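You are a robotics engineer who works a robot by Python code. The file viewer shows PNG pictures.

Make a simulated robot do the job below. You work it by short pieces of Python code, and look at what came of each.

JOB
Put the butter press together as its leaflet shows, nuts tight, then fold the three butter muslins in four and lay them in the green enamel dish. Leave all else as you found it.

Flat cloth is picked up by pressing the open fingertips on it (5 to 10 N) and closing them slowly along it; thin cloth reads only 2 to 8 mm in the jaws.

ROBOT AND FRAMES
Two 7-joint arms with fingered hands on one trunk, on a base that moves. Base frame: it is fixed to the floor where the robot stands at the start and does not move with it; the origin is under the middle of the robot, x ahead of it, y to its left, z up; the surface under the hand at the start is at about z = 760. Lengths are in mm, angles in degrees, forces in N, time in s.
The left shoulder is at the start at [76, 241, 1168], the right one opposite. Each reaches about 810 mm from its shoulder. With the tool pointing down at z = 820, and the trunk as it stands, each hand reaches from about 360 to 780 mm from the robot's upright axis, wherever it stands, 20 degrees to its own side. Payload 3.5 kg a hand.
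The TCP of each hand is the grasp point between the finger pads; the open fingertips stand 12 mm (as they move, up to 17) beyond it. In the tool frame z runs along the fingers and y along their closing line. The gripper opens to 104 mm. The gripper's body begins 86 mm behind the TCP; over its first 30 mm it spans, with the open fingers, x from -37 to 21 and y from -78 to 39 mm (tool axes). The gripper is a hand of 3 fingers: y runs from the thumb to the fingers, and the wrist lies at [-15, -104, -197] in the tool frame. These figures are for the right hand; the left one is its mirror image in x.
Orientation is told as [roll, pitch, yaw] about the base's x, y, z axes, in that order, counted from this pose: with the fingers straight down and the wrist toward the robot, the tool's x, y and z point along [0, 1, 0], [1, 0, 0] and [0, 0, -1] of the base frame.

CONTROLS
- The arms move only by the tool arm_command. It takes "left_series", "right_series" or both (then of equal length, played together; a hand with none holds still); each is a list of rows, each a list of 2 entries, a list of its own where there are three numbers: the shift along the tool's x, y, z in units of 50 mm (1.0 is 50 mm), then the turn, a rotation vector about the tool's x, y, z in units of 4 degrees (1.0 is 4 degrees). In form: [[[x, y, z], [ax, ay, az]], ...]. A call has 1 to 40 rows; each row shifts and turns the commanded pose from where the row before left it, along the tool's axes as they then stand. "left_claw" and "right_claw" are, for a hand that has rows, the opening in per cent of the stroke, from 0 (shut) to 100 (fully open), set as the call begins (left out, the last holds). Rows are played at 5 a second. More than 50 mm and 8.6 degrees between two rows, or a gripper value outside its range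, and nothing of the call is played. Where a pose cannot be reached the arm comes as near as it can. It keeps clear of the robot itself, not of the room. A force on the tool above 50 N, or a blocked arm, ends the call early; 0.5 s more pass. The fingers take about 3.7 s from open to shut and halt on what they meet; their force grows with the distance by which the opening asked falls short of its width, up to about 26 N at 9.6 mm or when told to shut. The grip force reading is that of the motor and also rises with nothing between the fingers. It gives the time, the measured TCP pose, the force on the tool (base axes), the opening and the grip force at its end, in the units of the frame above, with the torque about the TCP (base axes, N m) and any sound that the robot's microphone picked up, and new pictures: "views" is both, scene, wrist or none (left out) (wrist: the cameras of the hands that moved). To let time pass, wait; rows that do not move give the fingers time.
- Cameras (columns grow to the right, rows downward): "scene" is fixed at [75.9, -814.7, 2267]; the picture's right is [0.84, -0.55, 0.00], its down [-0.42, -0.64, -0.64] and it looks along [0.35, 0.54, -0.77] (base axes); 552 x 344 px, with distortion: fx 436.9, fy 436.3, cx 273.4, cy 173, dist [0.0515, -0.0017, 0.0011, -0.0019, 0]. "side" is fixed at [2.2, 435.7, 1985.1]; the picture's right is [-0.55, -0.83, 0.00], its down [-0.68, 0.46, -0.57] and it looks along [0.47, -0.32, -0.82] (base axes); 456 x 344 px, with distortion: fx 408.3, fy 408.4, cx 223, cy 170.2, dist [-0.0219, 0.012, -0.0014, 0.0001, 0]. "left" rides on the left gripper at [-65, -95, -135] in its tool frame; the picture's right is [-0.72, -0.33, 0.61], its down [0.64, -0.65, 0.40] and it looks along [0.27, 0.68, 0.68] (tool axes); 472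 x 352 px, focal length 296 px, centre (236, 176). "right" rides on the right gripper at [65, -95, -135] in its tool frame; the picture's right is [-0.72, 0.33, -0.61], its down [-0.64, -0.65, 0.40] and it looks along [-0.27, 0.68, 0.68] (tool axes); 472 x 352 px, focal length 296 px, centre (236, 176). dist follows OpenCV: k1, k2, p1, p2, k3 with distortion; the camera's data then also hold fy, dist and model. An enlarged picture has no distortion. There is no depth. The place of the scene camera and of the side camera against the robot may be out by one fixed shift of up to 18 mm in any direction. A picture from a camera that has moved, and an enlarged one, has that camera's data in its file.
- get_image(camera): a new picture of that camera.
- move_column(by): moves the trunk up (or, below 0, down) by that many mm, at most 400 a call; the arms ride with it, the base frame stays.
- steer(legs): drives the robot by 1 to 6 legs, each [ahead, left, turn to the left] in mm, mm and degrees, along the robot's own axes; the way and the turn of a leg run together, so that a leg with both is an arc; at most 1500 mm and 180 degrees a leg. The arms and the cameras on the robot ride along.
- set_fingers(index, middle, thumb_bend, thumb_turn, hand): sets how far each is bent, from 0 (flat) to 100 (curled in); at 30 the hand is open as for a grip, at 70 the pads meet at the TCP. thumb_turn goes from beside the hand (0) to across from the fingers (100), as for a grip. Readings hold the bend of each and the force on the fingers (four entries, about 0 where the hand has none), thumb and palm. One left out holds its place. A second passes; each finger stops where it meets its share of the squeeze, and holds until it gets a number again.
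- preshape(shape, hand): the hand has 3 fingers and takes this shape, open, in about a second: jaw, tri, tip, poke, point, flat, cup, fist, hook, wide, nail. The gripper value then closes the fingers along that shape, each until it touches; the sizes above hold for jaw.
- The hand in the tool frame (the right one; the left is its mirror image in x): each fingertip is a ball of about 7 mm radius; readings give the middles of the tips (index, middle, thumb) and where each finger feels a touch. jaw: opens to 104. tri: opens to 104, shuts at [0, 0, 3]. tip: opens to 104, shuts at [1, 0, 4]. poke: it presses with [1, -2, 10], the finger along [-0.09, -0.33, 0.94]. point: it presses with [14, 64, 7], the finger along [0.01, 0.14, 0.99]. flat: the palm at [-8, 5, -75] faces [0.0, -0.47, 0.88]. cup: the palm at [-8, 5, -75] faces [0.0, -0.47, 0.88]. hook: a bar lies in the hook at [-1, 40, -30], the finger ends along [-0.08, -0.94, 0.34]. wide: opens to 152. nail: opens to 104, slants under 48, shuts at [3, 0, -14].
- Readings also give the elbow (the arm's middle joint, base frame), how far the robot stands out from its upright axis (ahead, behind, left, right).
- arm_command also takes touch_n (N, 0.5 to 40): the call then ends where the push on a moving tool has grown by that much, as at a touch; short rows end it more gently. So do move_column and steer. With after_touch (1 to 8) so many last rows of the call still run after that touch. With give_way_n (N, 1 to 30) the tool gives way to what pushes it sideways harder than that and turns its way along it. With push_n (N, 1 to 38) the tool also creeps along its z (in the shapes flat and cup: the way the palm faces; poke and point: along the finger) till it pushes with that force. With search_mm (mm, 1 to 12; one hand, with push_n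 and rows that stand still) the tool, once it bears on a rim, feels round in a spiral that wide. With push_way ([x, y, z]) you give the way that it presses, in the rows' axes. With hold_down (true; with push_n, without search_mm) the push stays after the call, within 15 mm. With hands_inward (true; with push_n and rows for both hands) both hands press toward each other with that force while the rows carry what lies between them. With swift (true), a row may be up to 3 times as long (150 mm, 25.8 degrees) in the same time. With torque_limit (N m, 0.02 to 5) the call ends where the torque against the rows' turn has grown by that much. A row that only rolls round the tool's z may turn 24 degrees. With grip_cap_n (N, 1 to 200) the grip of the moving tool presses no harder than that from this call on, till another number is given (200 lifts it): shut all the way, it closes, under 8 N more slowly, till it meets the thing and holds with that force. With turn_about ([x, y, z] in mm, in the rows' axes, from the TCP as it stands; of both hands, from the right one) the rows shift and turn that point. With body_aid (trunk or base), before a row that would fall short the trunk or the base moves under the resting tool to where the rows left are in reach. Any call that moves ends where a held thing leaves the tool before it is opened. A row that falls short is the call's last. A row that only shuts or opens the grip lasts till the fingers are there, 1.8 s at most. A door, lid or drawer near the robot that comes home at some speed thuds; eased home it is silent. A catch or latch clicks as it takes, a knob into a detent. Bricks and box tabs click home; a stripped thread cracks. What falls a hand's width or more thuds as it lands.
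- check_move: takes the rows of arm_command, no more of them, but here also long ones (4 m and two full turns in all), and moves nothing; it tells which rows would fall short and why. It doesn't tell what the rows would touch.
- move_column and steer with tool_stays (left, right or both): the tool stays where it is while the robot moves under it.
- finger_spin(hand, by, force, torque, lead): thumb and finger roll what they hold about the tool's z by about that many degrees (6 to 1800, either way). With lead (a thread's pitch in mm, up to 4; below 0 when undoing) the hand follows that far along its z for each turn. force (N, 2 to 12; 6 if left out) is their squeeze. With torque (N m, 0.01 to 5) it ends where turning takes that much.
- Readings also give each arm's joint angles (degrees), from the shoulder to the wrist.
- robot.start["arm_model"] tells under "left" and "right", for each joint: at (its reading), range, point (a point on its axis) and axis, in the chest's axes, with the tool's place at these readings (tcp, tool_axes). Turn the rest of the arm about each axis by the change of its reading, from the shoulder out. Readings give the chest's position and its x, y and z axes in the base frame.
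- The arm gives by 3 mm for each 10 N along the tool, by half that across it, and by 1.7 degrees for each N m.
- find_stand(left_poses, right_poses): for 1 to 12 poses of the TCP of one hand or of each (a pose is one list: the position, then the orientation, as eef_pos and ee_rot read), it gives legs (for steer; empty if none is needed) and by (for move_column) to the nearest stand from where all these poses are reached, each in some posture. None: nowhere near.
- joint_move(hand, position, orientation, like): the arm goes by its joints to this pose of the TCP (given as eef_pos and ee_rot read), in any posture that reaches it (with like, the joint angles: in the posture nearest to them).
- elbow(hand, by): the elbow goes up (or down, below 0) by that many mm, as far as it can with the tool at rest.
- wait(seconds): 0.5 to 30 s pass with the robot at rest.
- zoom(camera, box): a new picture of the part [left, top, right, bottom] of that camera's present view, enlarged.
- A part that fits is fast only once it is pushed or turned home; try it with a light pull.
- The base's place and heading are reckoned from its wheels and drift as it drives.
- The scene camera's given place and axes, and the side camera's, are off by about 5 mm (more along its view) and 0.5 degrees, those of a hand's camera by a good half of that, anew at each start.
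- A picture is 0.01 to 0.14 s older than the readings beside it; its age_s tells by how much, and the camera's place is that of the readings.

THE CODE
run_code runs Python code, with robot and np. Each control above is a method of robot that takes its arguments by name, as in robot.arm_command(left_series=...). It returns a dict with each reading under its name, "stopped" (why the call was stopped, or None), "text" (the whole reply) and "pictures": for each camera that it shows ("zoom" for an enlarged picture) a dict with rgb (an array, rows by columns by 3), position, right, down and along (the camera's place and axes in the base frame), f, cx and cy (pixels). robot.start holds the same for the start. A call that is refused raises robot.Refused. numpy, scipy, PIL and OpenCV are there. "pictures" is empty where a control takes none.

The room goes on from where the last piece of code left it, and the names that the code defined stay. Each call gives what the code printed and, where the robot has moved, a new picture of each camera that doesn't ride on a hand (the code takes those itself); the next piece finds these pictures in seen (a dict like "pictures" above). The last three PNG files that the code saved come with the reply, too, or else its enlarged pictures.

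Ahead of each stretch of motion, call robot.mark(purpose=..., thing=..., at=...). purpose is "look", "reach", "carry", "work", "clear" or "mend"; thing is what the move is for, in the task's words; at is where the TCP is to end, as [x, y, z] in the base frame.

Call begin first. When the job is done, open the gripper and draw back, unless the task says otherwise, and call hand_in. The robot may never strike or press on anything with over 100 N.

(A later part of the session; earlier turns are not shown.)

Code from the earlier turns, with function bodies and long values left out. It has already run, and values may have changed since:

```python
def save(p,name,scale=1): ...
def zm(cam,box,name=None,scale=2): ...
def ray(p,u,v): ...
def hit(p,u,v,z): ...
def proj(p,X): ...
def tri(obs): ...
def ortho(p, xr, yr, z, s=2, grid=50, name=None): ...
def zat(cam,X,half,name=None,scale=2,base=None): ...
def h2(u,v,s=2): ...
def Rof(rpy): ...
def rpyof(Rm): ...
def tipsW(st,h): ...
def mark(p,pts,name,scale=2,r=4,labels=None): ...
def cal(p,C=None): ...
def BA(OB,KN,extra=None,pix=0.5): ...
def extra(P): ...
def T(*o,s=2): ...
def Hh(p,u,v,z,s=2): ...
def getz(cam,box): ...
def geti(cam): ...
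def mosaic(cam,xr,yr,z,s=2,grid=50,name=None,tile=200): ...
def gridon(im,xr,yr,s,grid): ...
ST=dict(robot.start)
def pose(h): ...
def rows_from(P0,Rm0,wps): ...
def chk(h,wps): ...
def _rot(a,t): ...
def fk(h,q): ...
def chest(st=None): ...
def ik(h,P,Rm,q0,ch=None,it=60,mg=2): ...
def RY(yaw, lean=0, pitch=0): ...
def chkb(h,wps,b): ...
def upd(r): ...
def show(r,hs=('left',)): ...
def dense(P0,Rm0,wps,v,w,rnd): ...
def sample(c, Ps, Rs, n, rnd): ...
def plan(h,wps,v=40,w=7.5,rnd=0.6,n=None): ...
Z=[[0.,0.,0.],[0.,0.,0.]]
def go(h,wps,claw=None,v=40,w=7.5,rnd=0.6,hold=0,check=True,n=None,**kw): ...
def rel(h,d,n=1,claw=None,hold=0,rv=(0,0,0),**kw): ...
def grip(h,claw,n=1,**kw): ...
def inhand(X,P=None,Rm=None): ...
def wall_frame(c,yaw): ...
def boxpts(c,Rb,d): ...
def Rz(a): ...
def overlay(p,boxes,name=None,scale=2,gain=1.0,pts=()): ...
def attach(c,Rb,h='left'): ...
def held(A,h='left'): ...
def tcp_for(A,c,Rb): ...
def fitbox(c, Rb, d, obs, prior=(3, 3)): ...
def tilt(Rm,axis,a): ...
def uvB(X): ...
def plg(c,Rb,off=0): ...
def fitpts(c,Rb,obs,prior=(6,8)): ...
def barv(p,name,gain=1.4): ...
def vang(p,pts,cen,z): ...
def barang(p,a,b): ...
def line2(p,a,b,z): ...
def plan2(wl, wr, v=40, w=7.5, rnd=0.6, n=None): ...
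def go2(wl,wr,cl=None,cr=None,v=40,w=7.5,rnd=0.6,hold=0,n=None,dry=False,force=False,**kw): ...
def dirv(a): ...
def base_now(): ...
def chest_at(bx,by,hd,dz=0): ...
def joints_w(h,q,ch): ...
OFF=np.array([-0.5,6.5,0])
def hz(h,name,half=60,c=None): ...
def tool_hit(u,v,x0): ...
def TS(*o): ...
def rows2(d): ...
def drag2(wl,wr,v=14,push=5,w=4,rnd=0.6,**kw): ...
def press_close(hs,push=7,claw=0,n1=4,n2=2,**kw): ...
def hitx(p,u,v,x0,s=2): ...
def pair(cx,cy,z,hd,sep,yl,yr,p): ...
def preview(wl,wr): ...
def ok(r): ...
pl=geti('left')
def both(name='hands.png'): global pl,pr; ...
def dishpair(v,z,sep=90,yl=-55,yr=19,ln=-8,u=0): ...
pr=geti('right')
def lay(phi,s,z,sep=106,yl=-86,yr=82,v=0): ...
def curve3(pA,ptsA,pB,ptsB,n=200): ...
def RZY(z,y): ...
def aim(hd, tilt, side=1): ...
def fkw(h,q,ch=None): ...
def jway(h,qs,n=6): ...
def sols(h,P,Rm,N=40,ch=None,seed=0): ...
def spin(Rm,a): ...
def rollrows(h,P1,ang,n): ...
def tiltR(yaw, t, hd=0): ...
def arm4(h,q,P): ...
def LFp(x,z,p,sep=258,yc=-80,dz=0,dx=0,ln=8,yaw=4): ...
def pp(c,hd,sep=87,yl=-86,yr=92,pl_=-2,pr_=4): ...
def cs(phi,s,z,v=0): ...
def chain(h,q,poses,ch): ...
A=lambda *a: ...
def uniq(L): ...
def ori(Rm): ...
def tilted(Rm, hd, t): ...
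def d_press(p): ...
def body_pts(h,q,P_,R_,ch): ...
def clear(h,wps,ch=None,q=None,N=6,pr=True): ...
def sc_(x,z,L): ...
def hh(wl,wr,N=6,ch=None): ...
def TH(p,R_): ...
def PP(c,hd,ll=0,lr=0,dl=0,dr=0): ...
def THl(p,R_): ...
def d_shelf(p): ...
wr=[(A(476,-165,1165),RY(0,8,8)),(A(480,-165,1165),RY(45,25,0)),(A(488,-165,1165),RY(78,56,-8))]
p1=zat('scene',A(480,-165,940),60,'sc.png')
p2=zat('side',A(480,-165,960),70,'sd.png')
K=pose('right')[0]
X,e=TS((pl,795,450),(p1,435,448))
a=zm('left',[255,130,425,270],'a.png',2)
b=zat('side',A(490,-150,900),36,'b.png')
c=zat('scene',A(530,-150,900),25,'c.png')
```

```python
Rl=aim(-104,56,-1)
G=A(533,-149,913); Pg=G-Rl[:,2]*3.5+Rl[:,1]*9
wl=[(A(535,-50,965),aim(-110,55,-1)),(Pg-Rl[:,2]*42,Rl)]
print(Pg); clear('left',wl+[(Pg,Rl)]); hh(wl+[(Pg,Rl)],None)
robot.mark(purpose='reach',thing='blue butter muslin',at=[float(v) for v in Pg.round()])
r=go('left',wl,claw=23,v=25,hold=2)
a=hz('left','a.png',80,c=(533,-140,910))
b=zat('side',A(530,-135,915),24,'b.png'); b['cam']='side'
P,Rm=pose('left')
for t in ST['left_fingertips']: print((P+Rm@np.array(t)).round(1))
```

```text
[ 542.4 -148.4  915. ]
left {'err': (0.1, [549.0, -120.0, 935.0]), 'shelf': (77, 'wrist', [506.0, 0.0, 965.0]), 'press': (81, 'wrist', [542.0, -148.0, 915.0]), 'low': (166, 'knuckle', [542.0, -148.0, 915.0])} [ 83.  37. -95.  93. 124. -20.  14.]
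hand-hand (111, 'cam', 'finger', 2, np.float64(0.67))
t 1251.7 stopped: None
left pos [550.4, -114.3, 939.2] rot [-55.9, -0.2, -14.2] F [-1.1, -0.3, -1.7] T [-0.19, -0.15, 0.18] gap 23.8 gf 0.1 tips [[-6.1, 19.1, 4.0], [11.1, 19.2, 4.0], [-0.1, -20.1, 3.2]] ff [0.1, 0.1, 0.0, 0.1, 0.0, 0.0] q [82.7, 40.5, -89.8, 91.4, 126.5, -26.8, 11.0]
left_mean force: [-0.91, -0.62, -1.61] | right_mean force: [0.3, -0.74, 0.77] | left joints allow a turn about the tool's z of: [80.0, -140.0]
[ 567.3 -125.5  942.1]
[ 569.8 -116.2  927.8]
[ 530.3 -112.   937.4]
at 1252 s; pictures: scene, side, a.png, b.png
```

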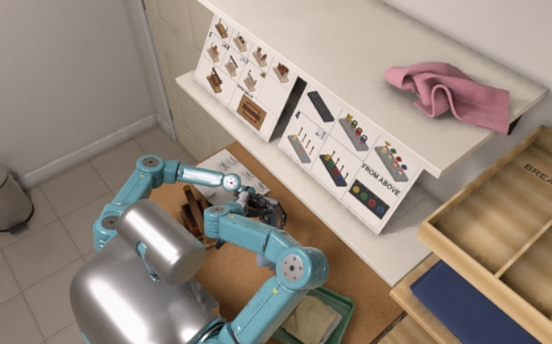

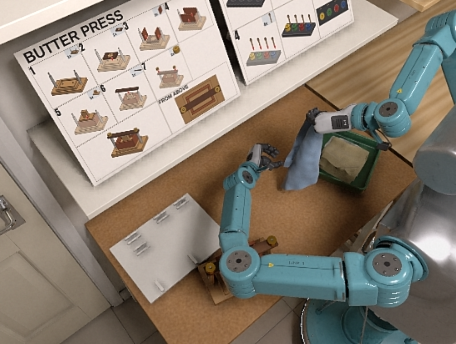

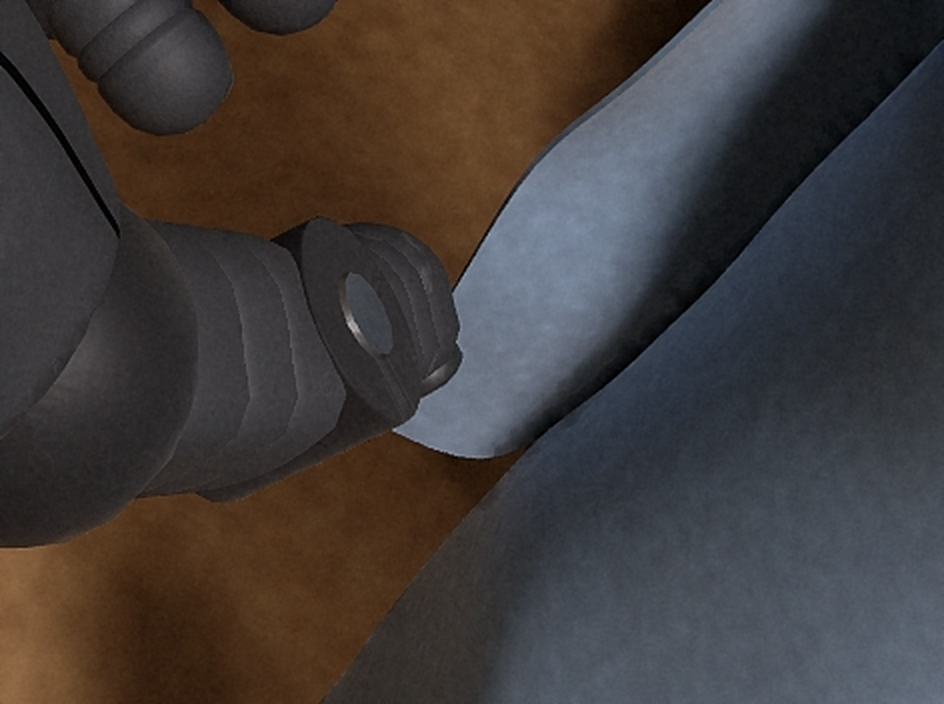

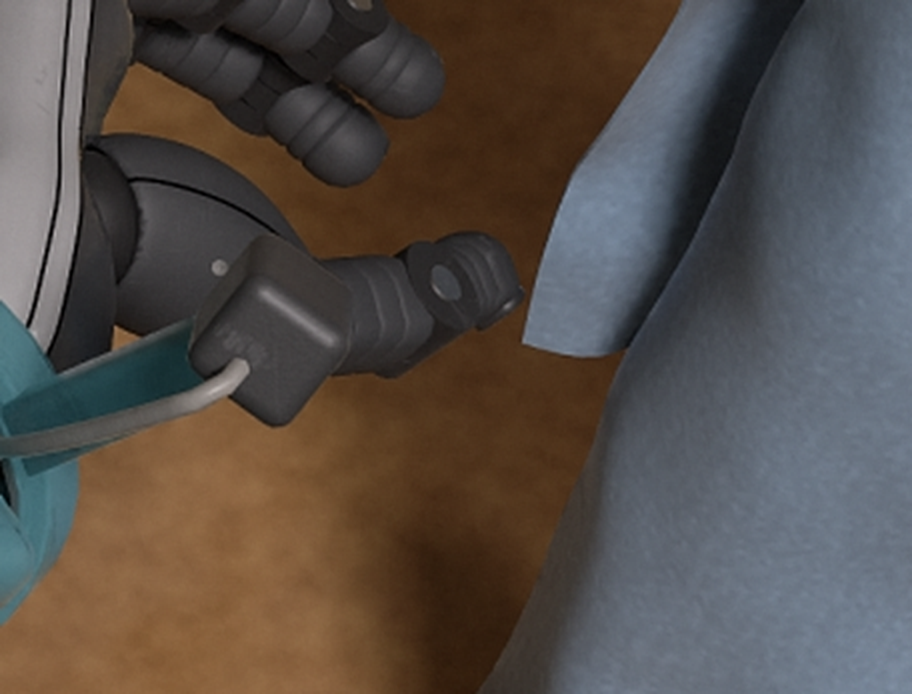

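```python
print('tip',TS((pl,591,376),(a,392,430)))
curve3(a,[(455,290),(495,220),(540,155),(620,85)],pl,[(591,376),(600,352),(608,331),(618,312),(632,293),(648,272),(665,250)])
curve3(a,[(440,452),(480,458),(520,450)],pl,[(591,376),(597,378),(604,379),(610,379),(616,377)])
curve3(a,[(400,600),(500,480),(620,370),(720,275)],pl,[(540,503),(566,470),(588,430),(614,380),(640,345),(660,312),(690,270),(730,210)])
```

```text
tip (array([ 534.3, -136.4,  893.8]), array([0.6, 0.6]))
(455, 290) -> [608. 331.] [ 531.5 -126.   932. ] 0.0
(495, 220) -> [621. 308.] [ 527.9 -118.9  951.3] 0.0
(540, 155) -> [642. 279.] [ 518.4 -101.3  979.5] 0.0
(620, 85) -> [654. 265.] [ 518.2 -106.1  985.2] 0.0
(440, 452) -> [599. 378.] [ 531. -142.  891.] 0.0
(480, 458) -> [606. 379.] [ 528.8 -147.5  889.1] 0.0
(520, 450) -> [612. 378.] [ 528.5 -156.1  885. ] 0.0
(400, 600) -> [606. 395.] [ 516.2 -118.5  903.6] 0.0
(500, 480) -> [655. 320.] [501.5 -83.9 976.9] 0.0
(620, 370) -> [652. 325.] [ 510.6 -116.6  954.1] 0.0
(720, 275) -> [653. 323.] [ 521.6 -157.2  929.8] 0.0
at 1252 s; pictures: none, as the robot has not moved
```

```python
G=A(531,-149,912); Pg=G-Rl[:,2]*3.5+Rl[:,1]*10.5
r=go('left',[(Pg-Rl[:,2]*20,Rl),(Pg,Rl)],v=12,hold=1)
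a0=hz('left','a0.png',80,c=(531,-148,910))
r=upd(robot.arm_command(left_series=[Z]*7,left_claw=0,grip_cap_n=12)); show(r)
a=hz('left','a.png',80,c=(535,-148,910))
b=zat('side',A(535,-145,915),24,'b.png'); b['cam']='side'
```

```text
t 1253.5 stopped: None
left pos [541.5, -148.7, 913.8] rot [-56.4, 0.1, -14.2] F [-0.2, -0.1, -1.4] T [-0.17, -0.06, 0.06] gap 23.8 gf 0.1 tips [[-6.1, 19.1, 4.0], [11.1, 19.2, 4.0], [-0.1, -20.1, 3.2]] ff [0.1, 0.0, 0.1, 0.1, 0.0, 0.0] q [82.6, 37.0, -94.8, 92.7, 124.7, -19.8, 13.2]
left joints allow a turn about the tool's z of: [80.0, -140.0]
t 1256.8 stopped: None
left pos [541.8, -148.7, 914.2] rot [-56.4, 0.0, -14.2] F [-0.2, -0.3, -1.2] T [-0.14, -0.07, 0.06] gap 0.0 gf 12.2 tips [[-4.2, 1.5, 3.7], [10.8, -1.3, 3.9], [1.3, -7.9, 3.7]] ff [0.0, 0.1, 0.1, 0.0, 0.0, 0.1] q [82.6, 36.9, -94.8, 92.7, 124.7, -19.8, 13.3]
left_mean force: [-0.23, -0.37, -1.42] | right_mean force: [0.47, -0.86, 0.95] | left joints allow a turn about the tool's z of: [80.0, -140.0]
at 1257 s; pictures: scene, side, a0.png, a.png, b.png
```

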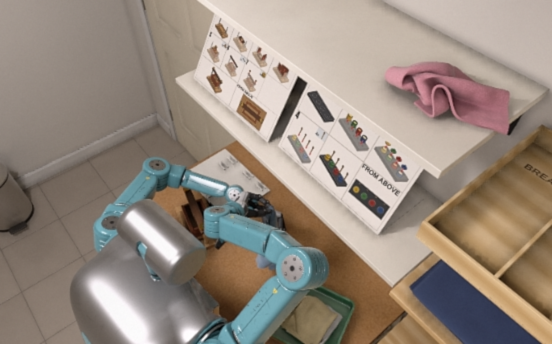

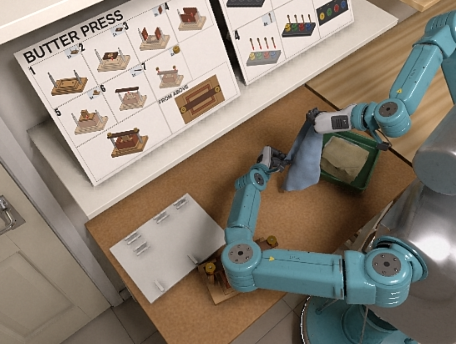

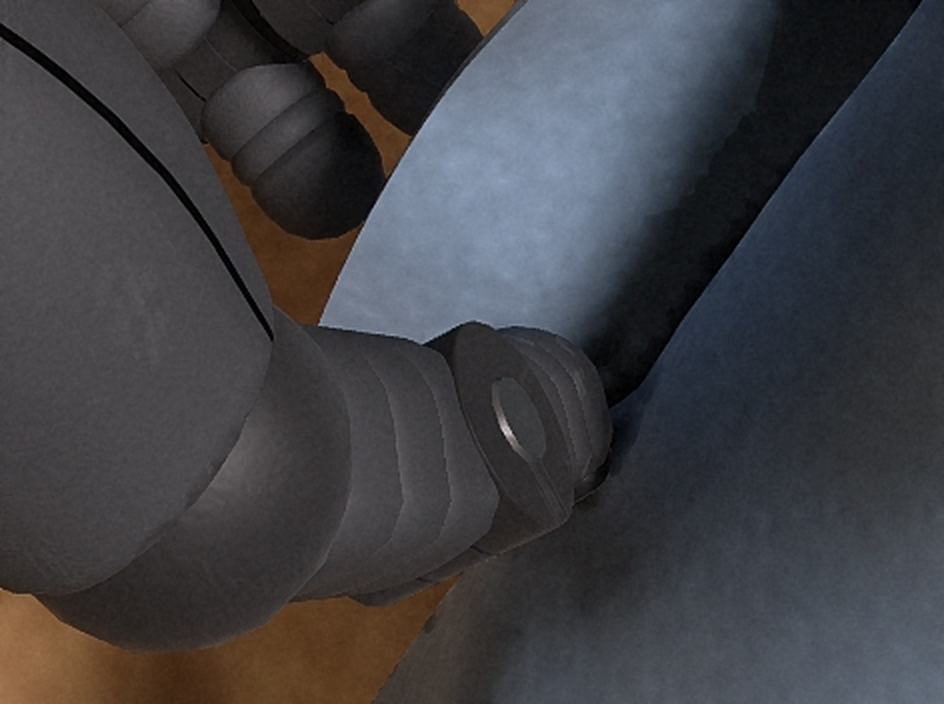

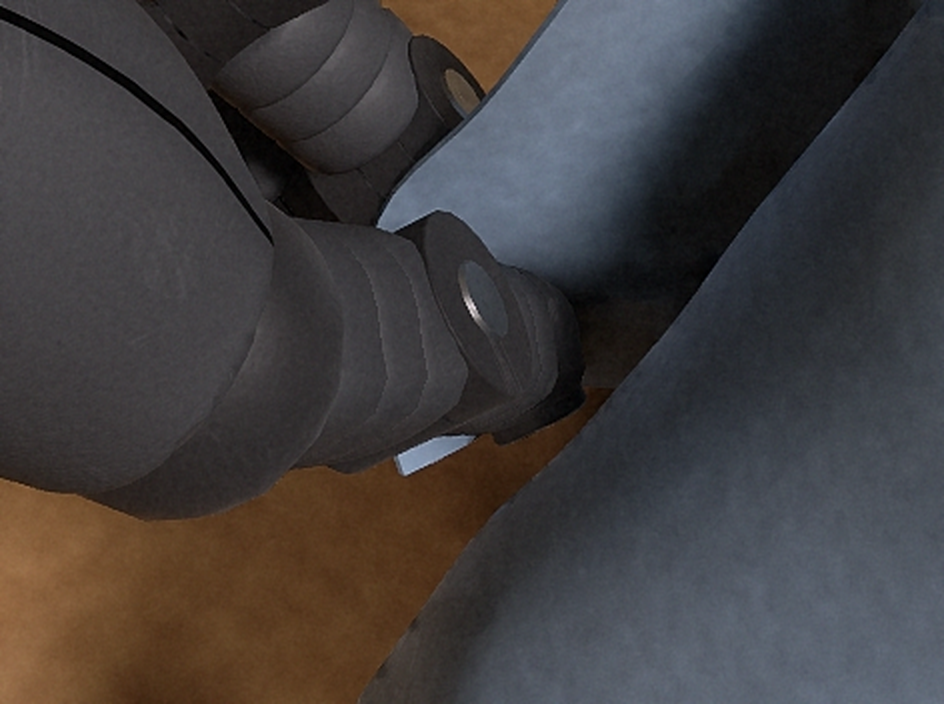

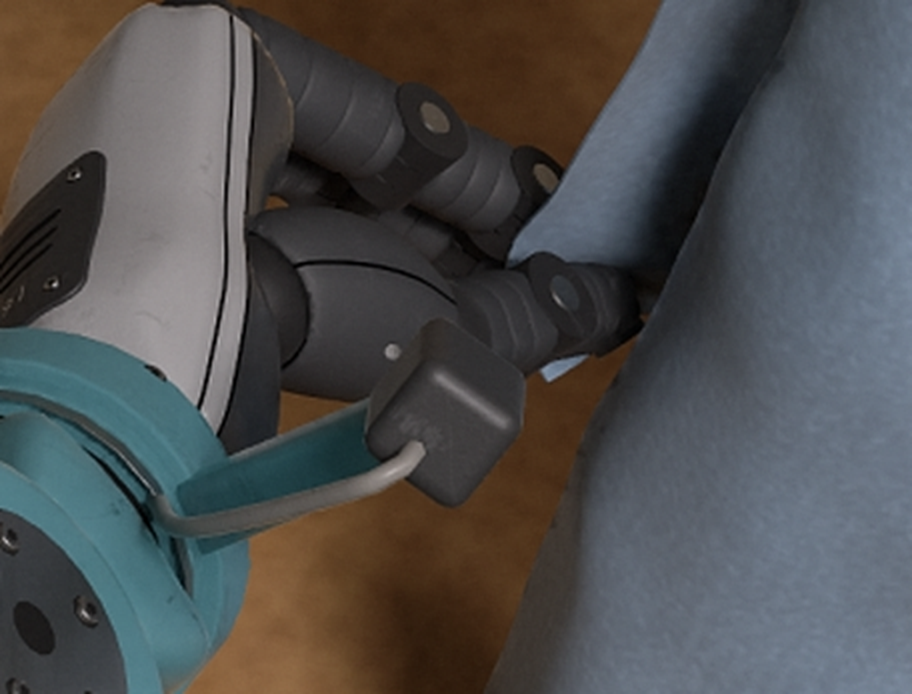

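```python
wl=[(A(540,-52,960),aim(-100,45,-1)),(A(538,18,1010),RY(-6,-18,14)),(A(560,48,1052),RY(-4,-12,26)),(A(612,55,1066),RY(-3,-8,31))]
wr=[(A(490,-168,1166),RY(75,55,-6)),(A(495,-172,1150),RY(68,52,-2)),(A(540,-180,1097),RY(58,48,6)),(A(612,-181,1058),RY(48,42,12))]
print([round(np.linalg.norm(a[0]-b[0])) for a,b in zip(wl,wr)])
clear('left',wl); clear('right',wr); hh(wl,wr); go2(wl,wr,v=26,dry=True);
```

```text
[242, 240, 233, 236]
left {'err': (0.1, [612.0, 55.0, 1066.0]), 'shelf': (26, 'hand', [612.0, 55.0, 1066.0]), 'press': (86, 'wrist', [542.0, -133.0, 922.0]), 'low': (174, 'knuckle', [542.0, -133.0, 922.0])} [ 131.   45. -126.  116.   27.  -45.   88.]
right {'err': (0.0, [612.0, -181.0, 1058.0]), 'shelf': (38, 'hand', [588.0, -181.0, 1071.0]), 'press': (274, 'cam', [612.0, -181.0, 1058.0]), 'low': (316, 'cam', [612.0, -181.0, 1058.0])} [ 126.   21. -112.  115.   44.  -73.   54.]
hand-hand (42, 'wrist', 'hand', 1, np.float64(1.0))
ok 21 rows
at 1257 s; pictures: scene, side
```

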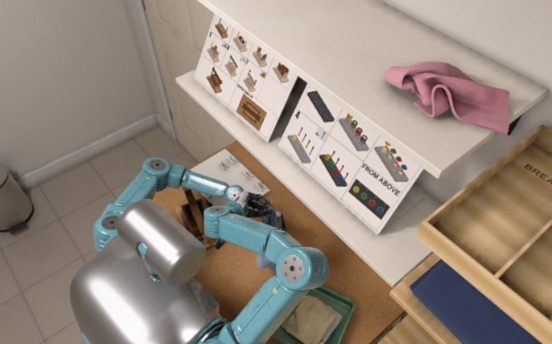

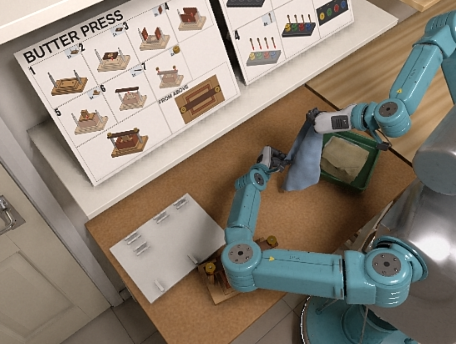

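```python
print(pose('left'), pose('right'))
robot.mark(purpose='carry',thing='blue butter muslin',at=[612,55,1066])
r=go2(wl,wr,v=26,hold=2)
both()
```

```text
(array([ 541.8, -148.7,  914.2]), array([[ 0.1,  1. , -0.2],
       [ 0.5, -0.2, -0.8],
       [-0.8, -0. , -0.6]])) (array([ 487.9, -164.6, 1165.8]), array([[-0.5,  0.3,  0.8],
       [ 0.1,  0.9, -0.3],
       [-0.8, -0.1, -0.6]]))
t 1261.9 stopped: None
left pos [611.1, 54.7, 1066.6] rot [9.7, -30.9, -7.8] F [-2.1, 0.5, 0.4] T [0.01, -0.11, -0.06] gap 0.0 gf 12.0 tips [[-4.2, 1.5, 3.7], [9.9, -1.7, 2.3], [0.3, -7.6, 4.3]] ff [0.2, 0.0, 0.0, 0.1, 0.0, 0.0] q [126.5, 46.9, -119.8, 116.2, 27.6, -47.9, 83.5]
right pos [612.7, -181.3, 1058.7] rot [-42.9, -9.2, 56.0] F [-0.6, -0.6, 1.1] T [0.04, 0.07, 0.09] gap 0.0 gf 12.3 tips [[5.8, -2.1, 2.7], [-10.8, -0.1, 3.8], [-2.1, -8.2, 3.4]] ff [0.0, 0.0, 0.1, 0.0, 0.0, 0.1] q [125.8, 20.7, -112.1, 114.8, 43.6, -72.8, 54.1]
left_mean force: [-2.18, 0.64, 0.42] | right_mean force: [-0.3, -0.92, 0.91] | left joints allow a turn about the tool's z of: [30.0, -120.0] | right joints allow a turn about the tool's z of: [100.0, -200.0]
elbows [225.0, 251.0, 1252.0] [452.0, -483.0, 1283.0]
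at 1263 s; pictures: scene, side, hands.png
```

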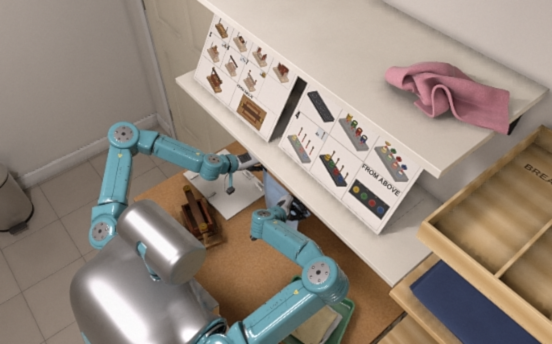

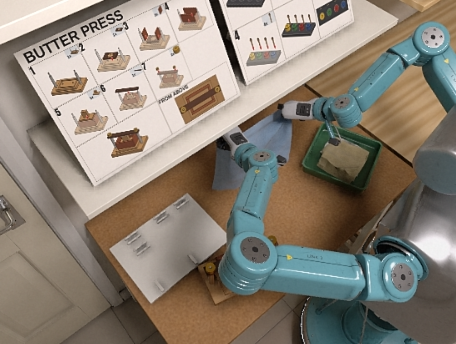

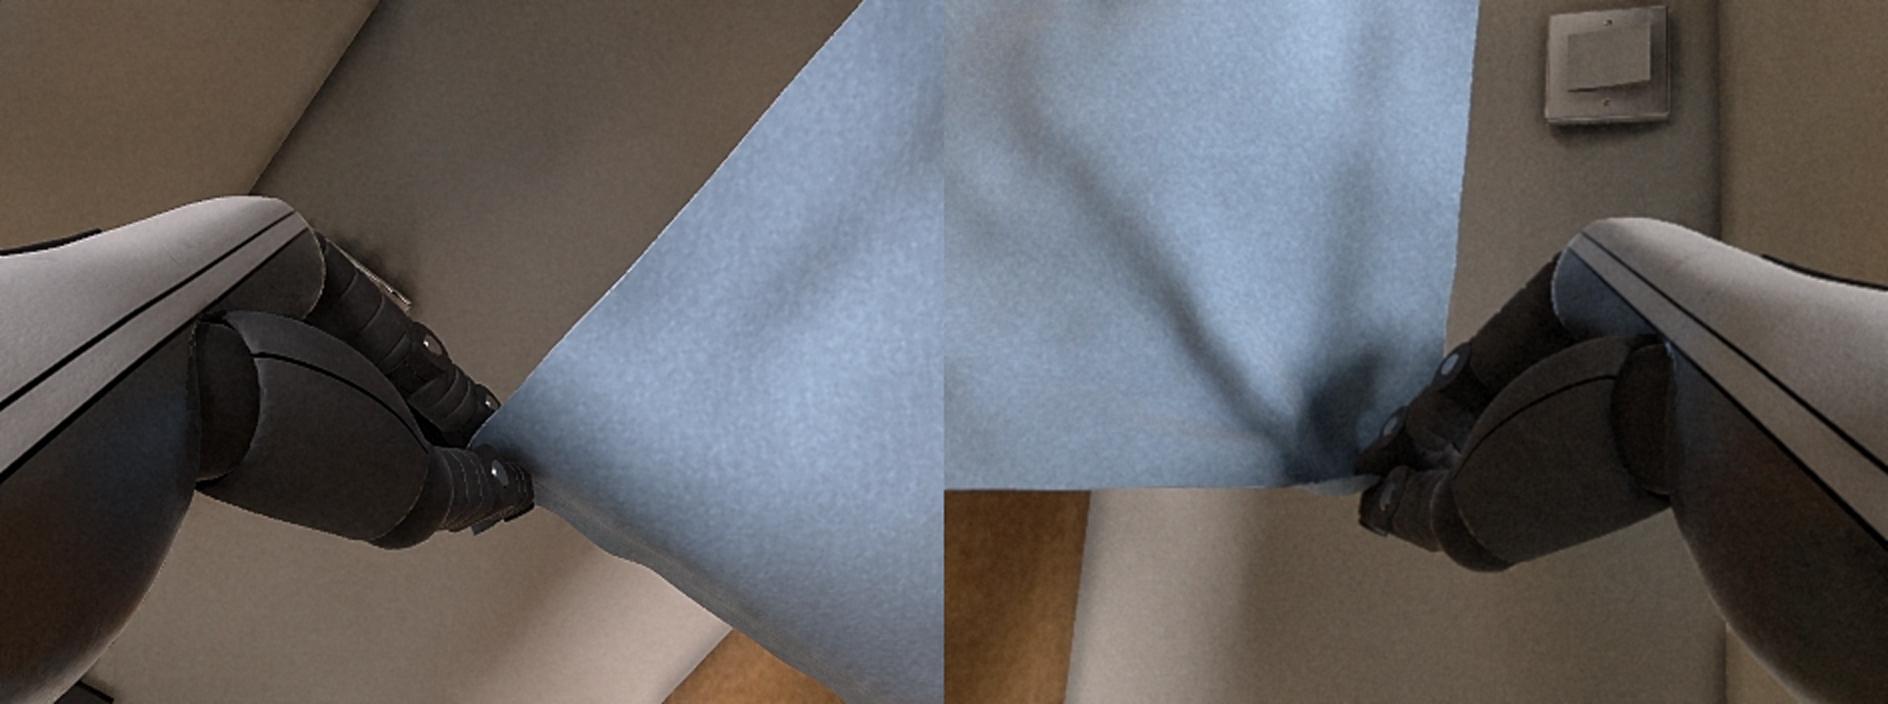

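```python
import inspect
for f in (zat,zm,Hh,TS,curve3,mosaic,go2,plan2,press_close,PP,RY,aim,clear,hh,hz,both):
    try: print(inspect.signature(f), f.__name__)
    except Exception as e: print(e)
ps=zat('side',[612,-60,900],75,'s1.png'); ps['cam']='side'
pc=zat('scene',[612,-60,900],70,'s2.png'); pc['cam']='scene'
```

```text
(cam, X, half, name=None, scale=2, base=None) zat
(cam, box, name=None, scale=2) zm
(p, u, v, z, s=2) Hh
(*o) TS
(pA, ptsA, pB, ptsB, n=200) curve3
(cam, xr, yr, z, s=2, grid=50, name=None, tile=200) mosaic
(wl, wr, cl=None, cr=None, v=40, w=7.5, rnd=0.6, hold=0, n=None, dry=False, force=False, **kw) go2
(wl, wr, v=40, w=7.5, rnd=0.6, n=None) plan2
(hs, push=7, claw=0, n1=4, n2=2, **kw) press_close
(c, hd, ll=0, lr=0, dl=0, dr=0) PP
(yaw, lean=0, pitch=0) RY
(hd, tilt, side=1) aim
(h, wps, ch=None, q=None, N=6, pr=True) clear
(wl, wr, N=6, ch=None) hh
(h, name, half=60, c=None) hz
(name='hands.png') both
at 1263 s; pictures: s1.png, s2.png
```

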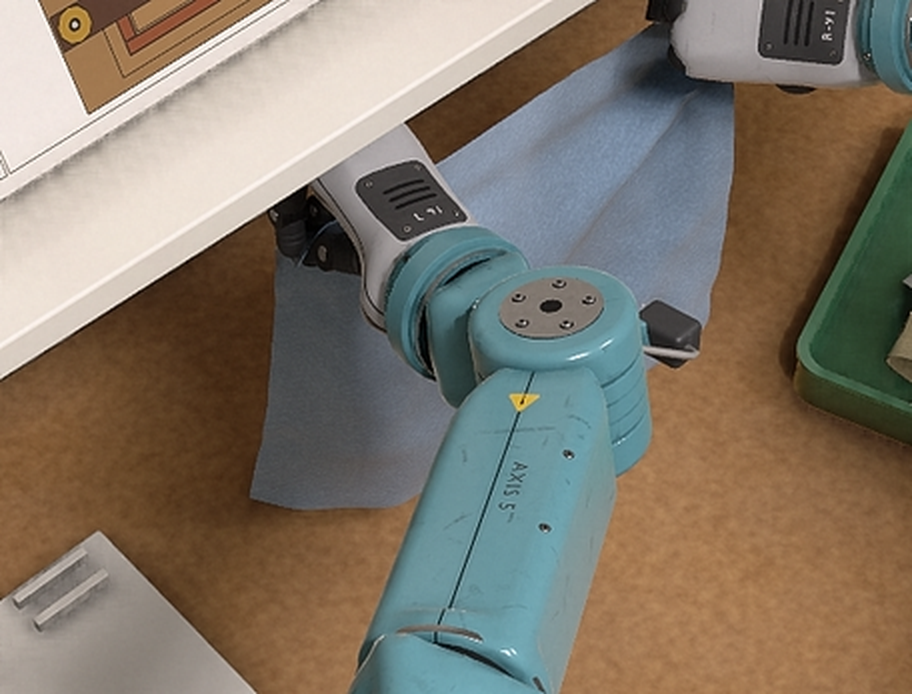

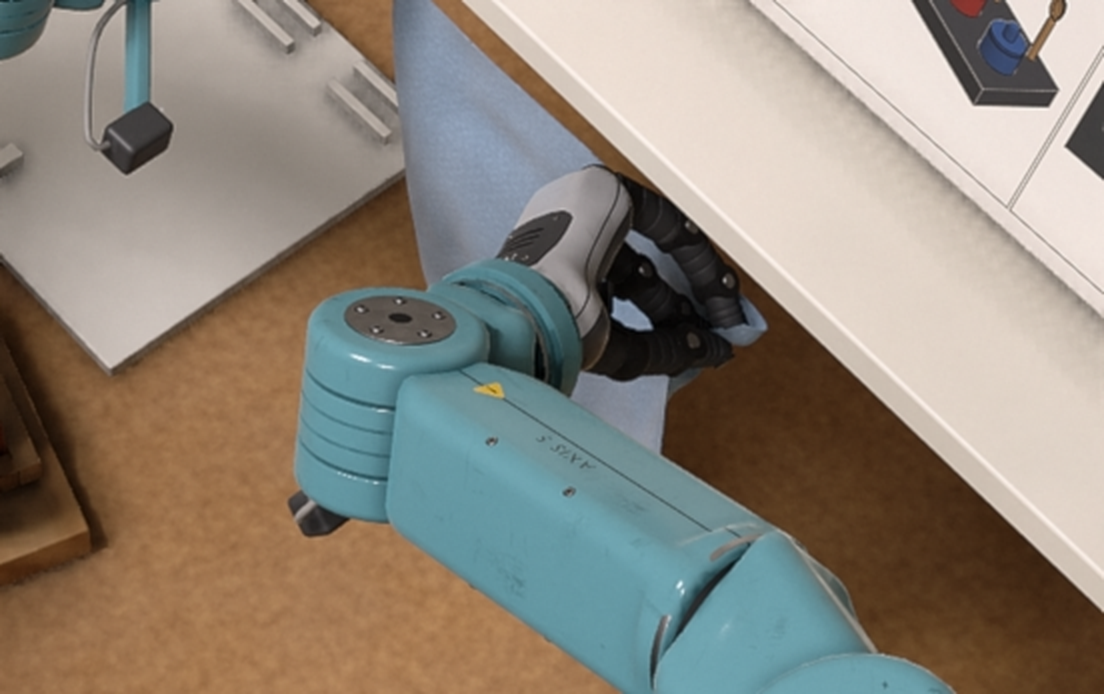

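```python
pL=pose('left')[0]; pR=pose('right')[0]
print(OFF)
for z in (770,780,790,800,810):
    X=Hh(ps,250,497,z)+OFF
    print(z,X,np.linalg.norm(X-pL), '| right edge last',Hh(ps,708,320,z+10)+OFF)
try:
    print(curve3(ps,[(275,290),(272,350),(264,420),(250,497)],pl,[(530,500),(600,545),(660,575),(740,630),(840,700)]))
except Exception as e: print(e)
try:
    print(curve3(ps,[(733,100),(731,160),(724,230),(712,290),(708,320)],pr,[(1310-944,487),(1200-944,488),(1100-944,490),(0,491)]))
except Exception as e: print(e)
```

```text
[-0.5  6.5  0. ]
770 [668.2  58.8 770. ] 302.06512643983547 | right edge last [ 615.7 -234.5  780. ]
780 [662.7  62.  780. ] 291.3017194265553 | right edge last [ 610.6 -228.9  790. ]
790 [657.3  65.2 790. ] 280.62390685595324 | right edge last [ 605.6 -223.2  800. ]
800 [651.8  68.4 800. ] 270.0418424722497 | right edge last [ 600.5 -217.5  810. ]
810 [646.4  71.6 810. ] 259.56723695604063 | right edge last [ 595.5 -211.8  820. ]
(275, 290) -> [594. 541.] [ 628.3   62.7 1015. ] 0.0
(272, 350) -> [714. 612.] [635.   61.3 956.1] 0.1
(264, 420) -> [829. 693.] [641.9  63.4 885.3] 0.1
(250, 497) -> [840. 700.] [646.   75.4 845.7] 17.4
None
(733, 100) -> [333. 487.] [ 588.8 -188.  1033.1] 0.0
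(731, 160) -> [166. 490.] [ 585.9 -192.5  985.9] 0.1
(724, 230) -> [  0. 491.] [ 584.5 -196.1  930.3] 2.4
(712, 290) -> [  0. 491.] [ 581.6 -189.1  911.9] 18.6
(708, 320) -> [  0. 491.] [ 577.3 -184.8  906.2] 26.8
None
at 1263 s; pictures: none, as the robot has not moved
```

```python
wl=[(A([602,53,1033]),RY(-3,-8,28)),(A([562,51,1018]),RY(-3,-6,26)),(A([520,49,995]),RY(-3,-5,22)),(A([476,47,954]),RY(-3,-4,14)),(A([450,46,908]),RY(-3,-3,5))]
wr=[(A([634,-181,1015]),RY(47,42,10)),(A([586,-185,1002]),RY(46,42,10)),(A([540,-188,980]),RY(45,40,8)),(A([488,-190,942]),RY(45,36,5)),(A([454,-191,898]),RY(45,30,2))]
clear('left',wl); clear('right',wr); print(hh(wl,wr))
go2(wl,wr,v=22,dry=True)
```

```text
Traceback (most recent call last):
  File "code517", line 3, in <module>
    clear('left',wl); clear('right',wr); print(hh(wl,wr))
    ~~~~~^^^^^^^^^^^
  File "code397", line 24, in clear
    P_=P0+(P1-P0)*t; R_=sl(t).as_matrix(); q,e,er,el=ik(h,P_,R_,q,ch)
                                                     ~~^^^^^^^^^^^^^^
  File "code13", line 16, in ik
    cp,cR=ch or chest(); Pc=cR.T@(np.array(P,float)-cp); Rc=cR.T@Rm; q=np.array(q0,float); rg=MD[h]['rg']; lo=rg[:,0]+mg; hi=rg[:,1]-mg
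                            ~~~~^^~~~~~~~~~~~~~~~~~~~~~
ValueError: matmul: Input operand 1 has a mismatch in its core dimension 0, with gufunc signature (n?,k),(k,m?)->(n?,m?) (size 1 is different from 3)
at 1263 s; pictures: none, as the robot has not moved
```

```python
print(A(1,2,3))
wl=[(A(602,53,1033),RY(-3,-8,28)),(A(562,51,1018),RY(-3,-6,26)),(A(520,49,995),RY(-3,-5,22)),(A(476,47,954),RY(-3,-4,14)),(A(450,46,908),RY(-3,-3,5))]
wr=[(A(634,-181,1015),RY(47,42,10)),(A(586,-185,1002),RY(46,42,10)),(A(540,-188,980),RY(45,40,8)),(A(488,-190,942),RY(45,36,5)),(A(454,-191,898),RY(45,30,2))]
clear('left',wl); clear('right',wr); print(hh(wl,wr))
go2(wl,wr,v=22,dry=True)
```

```text
[1. 2. 3.]
left {'err': (0.1, [476.0, 47.0, 954.0]), 'shelf': (31, 'hand', [610.0, 54.0, 1061.0]), 'press': (42, 'thumb', [450.0, 46.0, 908.0]), 'low': (194, 'knuckle', [450.0, 46.0, 908.0])} [ 120.   55. -130.  136.   35.  -57.   85.]
right {'err': (0.2, [531.0, -188.0, 974.0]), 'shelf': (43, 'elbow', [465.0, -191.0, 913.0]), 'press': (174, 'knuckle', [454.0, -191.0, 898.0]), 'low': (175, 'knuckle', [454.0, -191.0, 898.0])} [ 107.    8. -116.  129.   40.  -94.   85.]
hand-hand (100, 'cam', 'wrist', 3, np.float64(1.0))
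None
ok 15 rows
at 1263 s; pictures: scene, side
```

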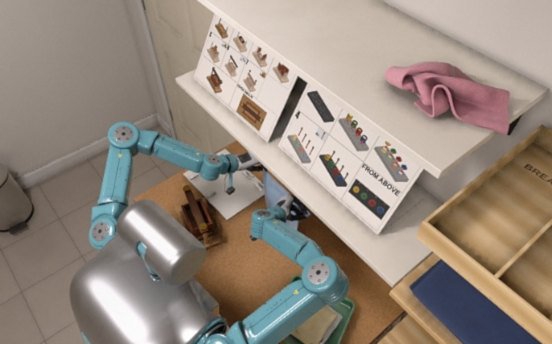

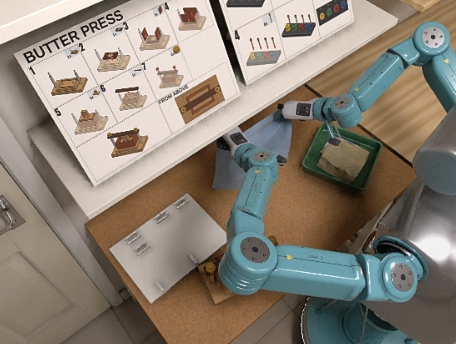

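```python
robot.mark(purpose='work',thing='blue butter muslin',at=[520,49,995])
r=go2(wl[:3],wr[:3],v=20,hold=1)
both()
ps=zat('side',[600,-60,830],75,'s1.png'); ps['cam']='side'
pc=zat('scene',[600,-60,830],70,'s2.png'); pc['cam']='scene'
```

```text
t 1265.8 stopped: None
left pos [519.3, 48.1, 995.8] rot [5.3, -22.0, -5.1] F [-1.2, -0.2, -0.1] T [0.01, -0.11, 0.0] gap 0.0 gf 12.3 tips [[-4.2, 1.5, 3.7], [9.9, -2.2, 3.9], [0.2, -6.2, 4.3]] ff [0.0, 0.0, 0.1, 0.1, 0.0, 0.1] q [124.9, 55.1, -124.3, 132.7, 26.9, -55.1, 87.0]
right pos [539.5, -187.8, 980.0] rot [-40.3, -5.8, 50.4] F [0.4, 0.1, 1.0] T [0.04, 0.17, 0.09] gap 0.0 gf 11.9 tips [[5.8, -2.1, 2.7], [-10.8, -0.1, 3.8], [-2.1, -8.2, 3.4]] ff [0.0, 0.0, 0.1, 0.0, 0.0, 0.0] q [118.4, 13.4, -114.1, 123.5, 41.6, -87.5, 69.7]
left joints allow a turn about the tool's z of: [40.0, -100.0] | right joints allow a turn about the tool's z of: [90.0, -200.0]
elbows [193.0, 275.0, 1230.0] [464.0, -442.0, 1249.0]
at 1266 s; pictures: scene, side, hands.png, s1.png, s2.png
```

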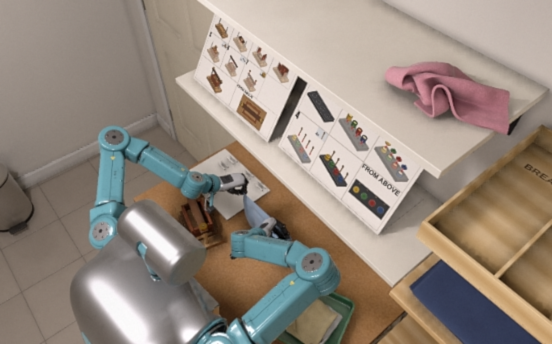

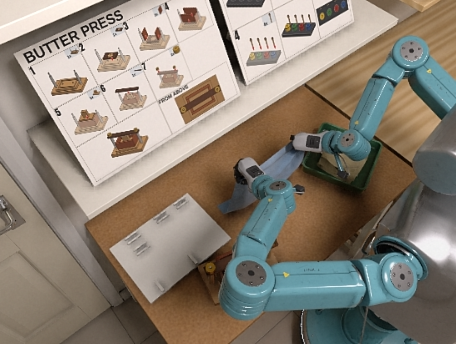

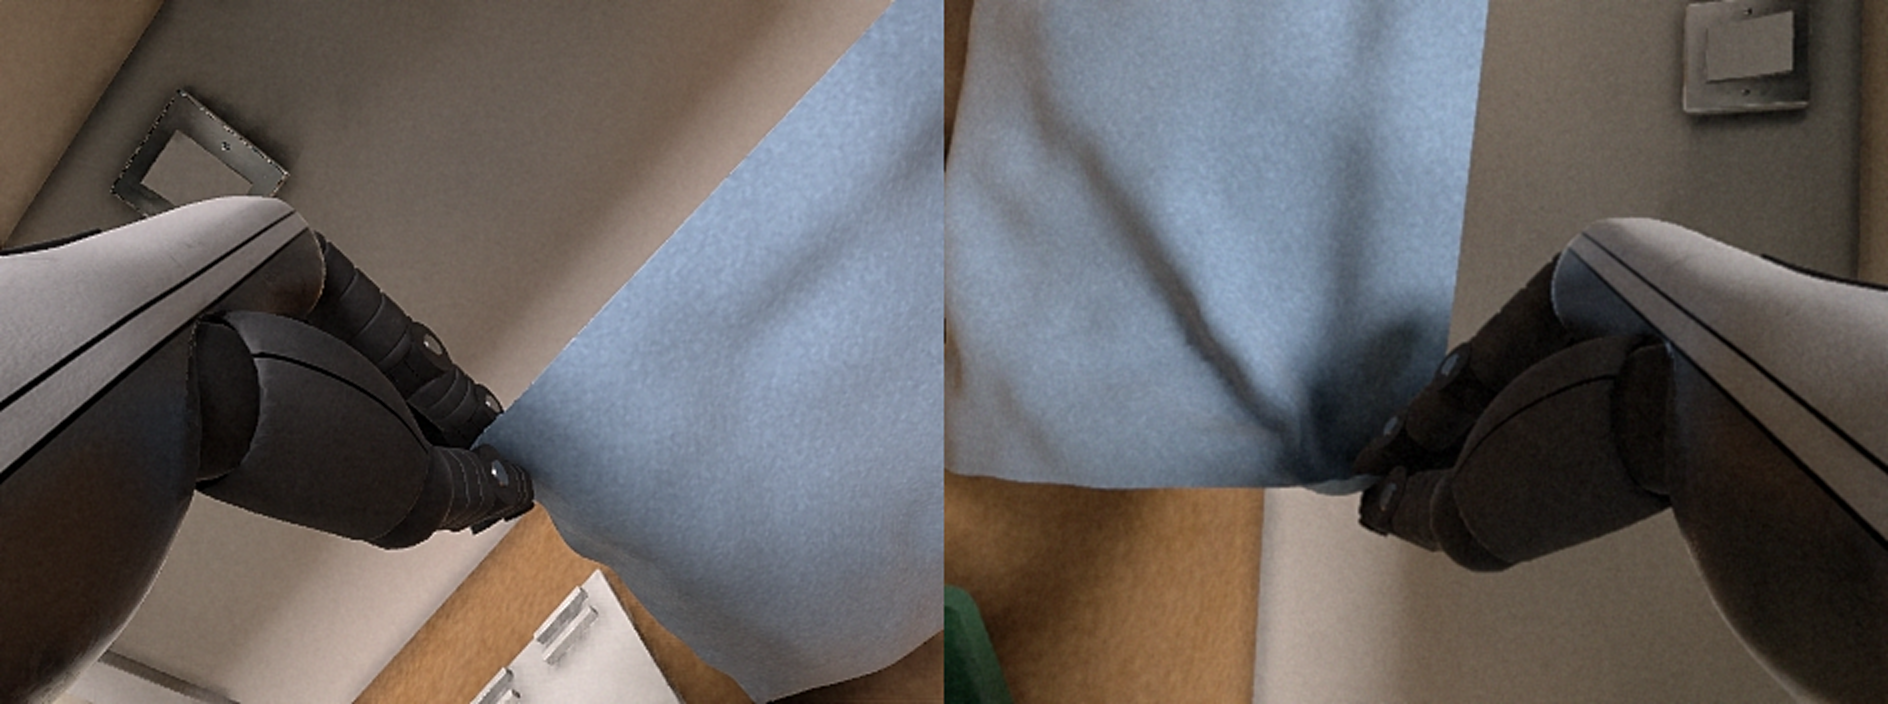

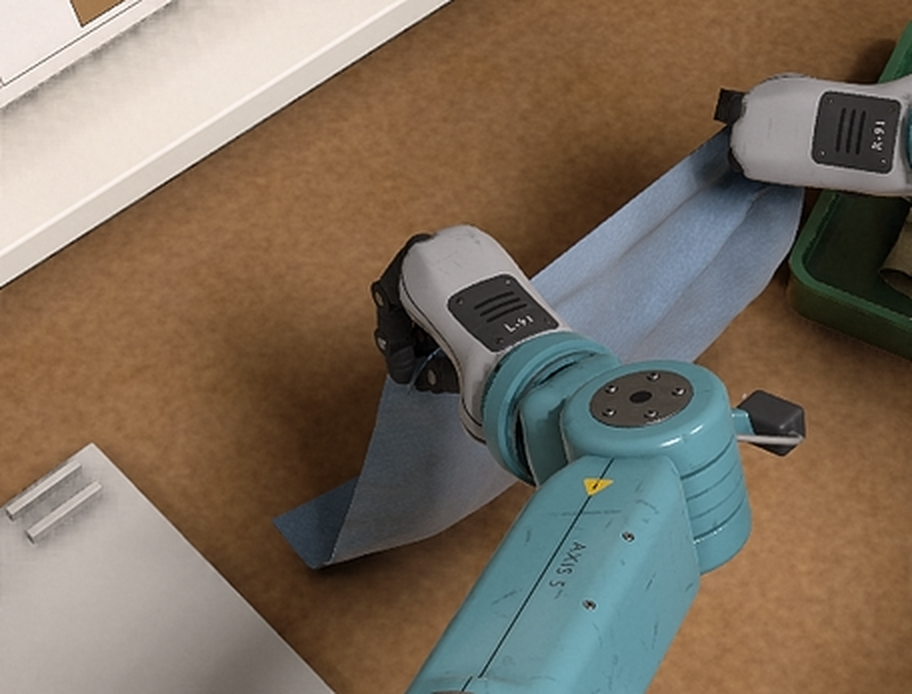

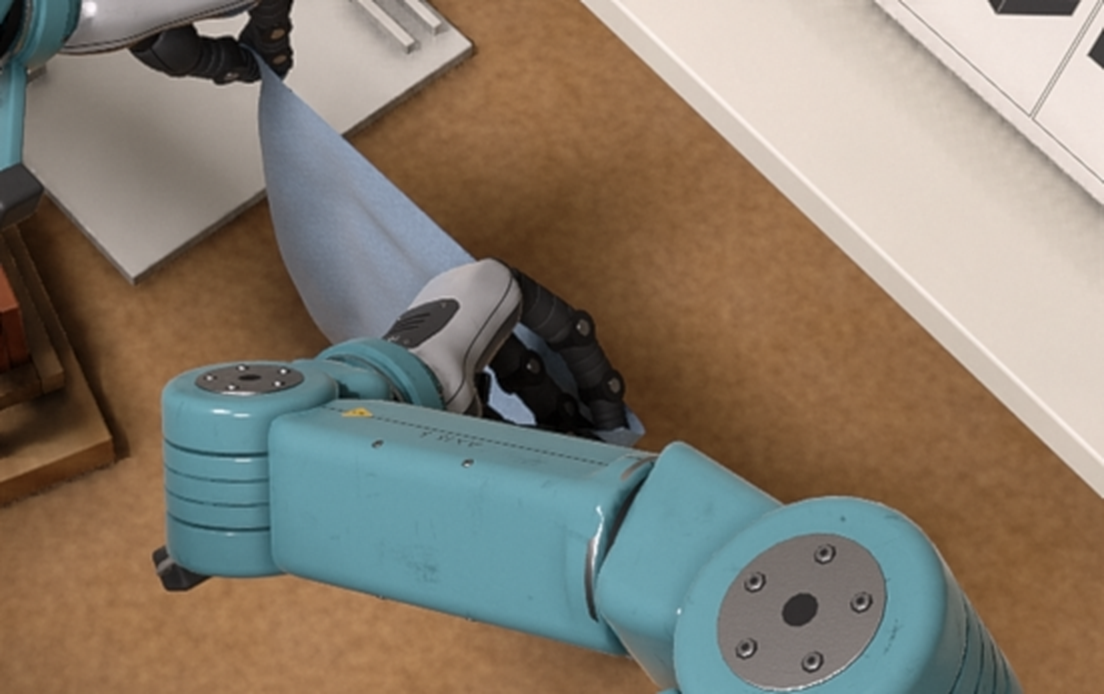

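```python
print(Hh(ps,272,520,762)+OFF)
robot.mark(purpose='work',thing='blue butter muslin',at=[450,46,908])
r=go2(wl[3:],wr[3:],v=20,hold=1)
both()
ps=zat('side',[560,-60,800],75,'s1.png'); ps['cam']='side'
pc=zat('scene',[560,-60,800],70,'s2.png'); pc['cam']='scene'
```

```text
[601.4  82.7 762. ]
t 1268.4 stopped: None
left pos [450.5, 46.4, 907.7] rot [3.0, -4.9, -3.2] F [0.1, -0.4, 0.0] T [0.1, -0.01, 0.04] gap 0.0 gf 12.0 tips [[-4.8, 3.0, 3.9], [10.4, 0.0, 4.4], [0.2, -6.2, 4.3]] ff [0.1, 0.1, 0.0, 0.0, 0.1, 0.0] q [114.1, 57.2, -122.7, 135.4, 35.9, -59.0, 81.1]
right pos [454.5, -190.2, 898.6] rot [-30.1, -1.9, 45.8] F [0.0, -0.4, 0.6] T [0.08, 0.06, 0.08] gap 0.0 gf 12.4 tips [[5.8, -2.1, 2.7], [-10.8, -0.1, 3.8], [-2.1, -8.2, 3.4]] ff [0.0, 0.0, 0.0, 0.0, 0.0, 0.1] q [106.5, 7.9, -115.3, 128.9, 40.3, -94.9, 85.2]
left joints allow a turn about the tool's z of: [40.0, -100.0] | right joints allow a turn about the tool's z of: [90.0, -210.0]
elbows [193.0, 282.0, 1194.0] [472.0, -411.0, 1188.0]
at 1269 s; pictures: scene, side, hands.png, s1.png, s2.png
```

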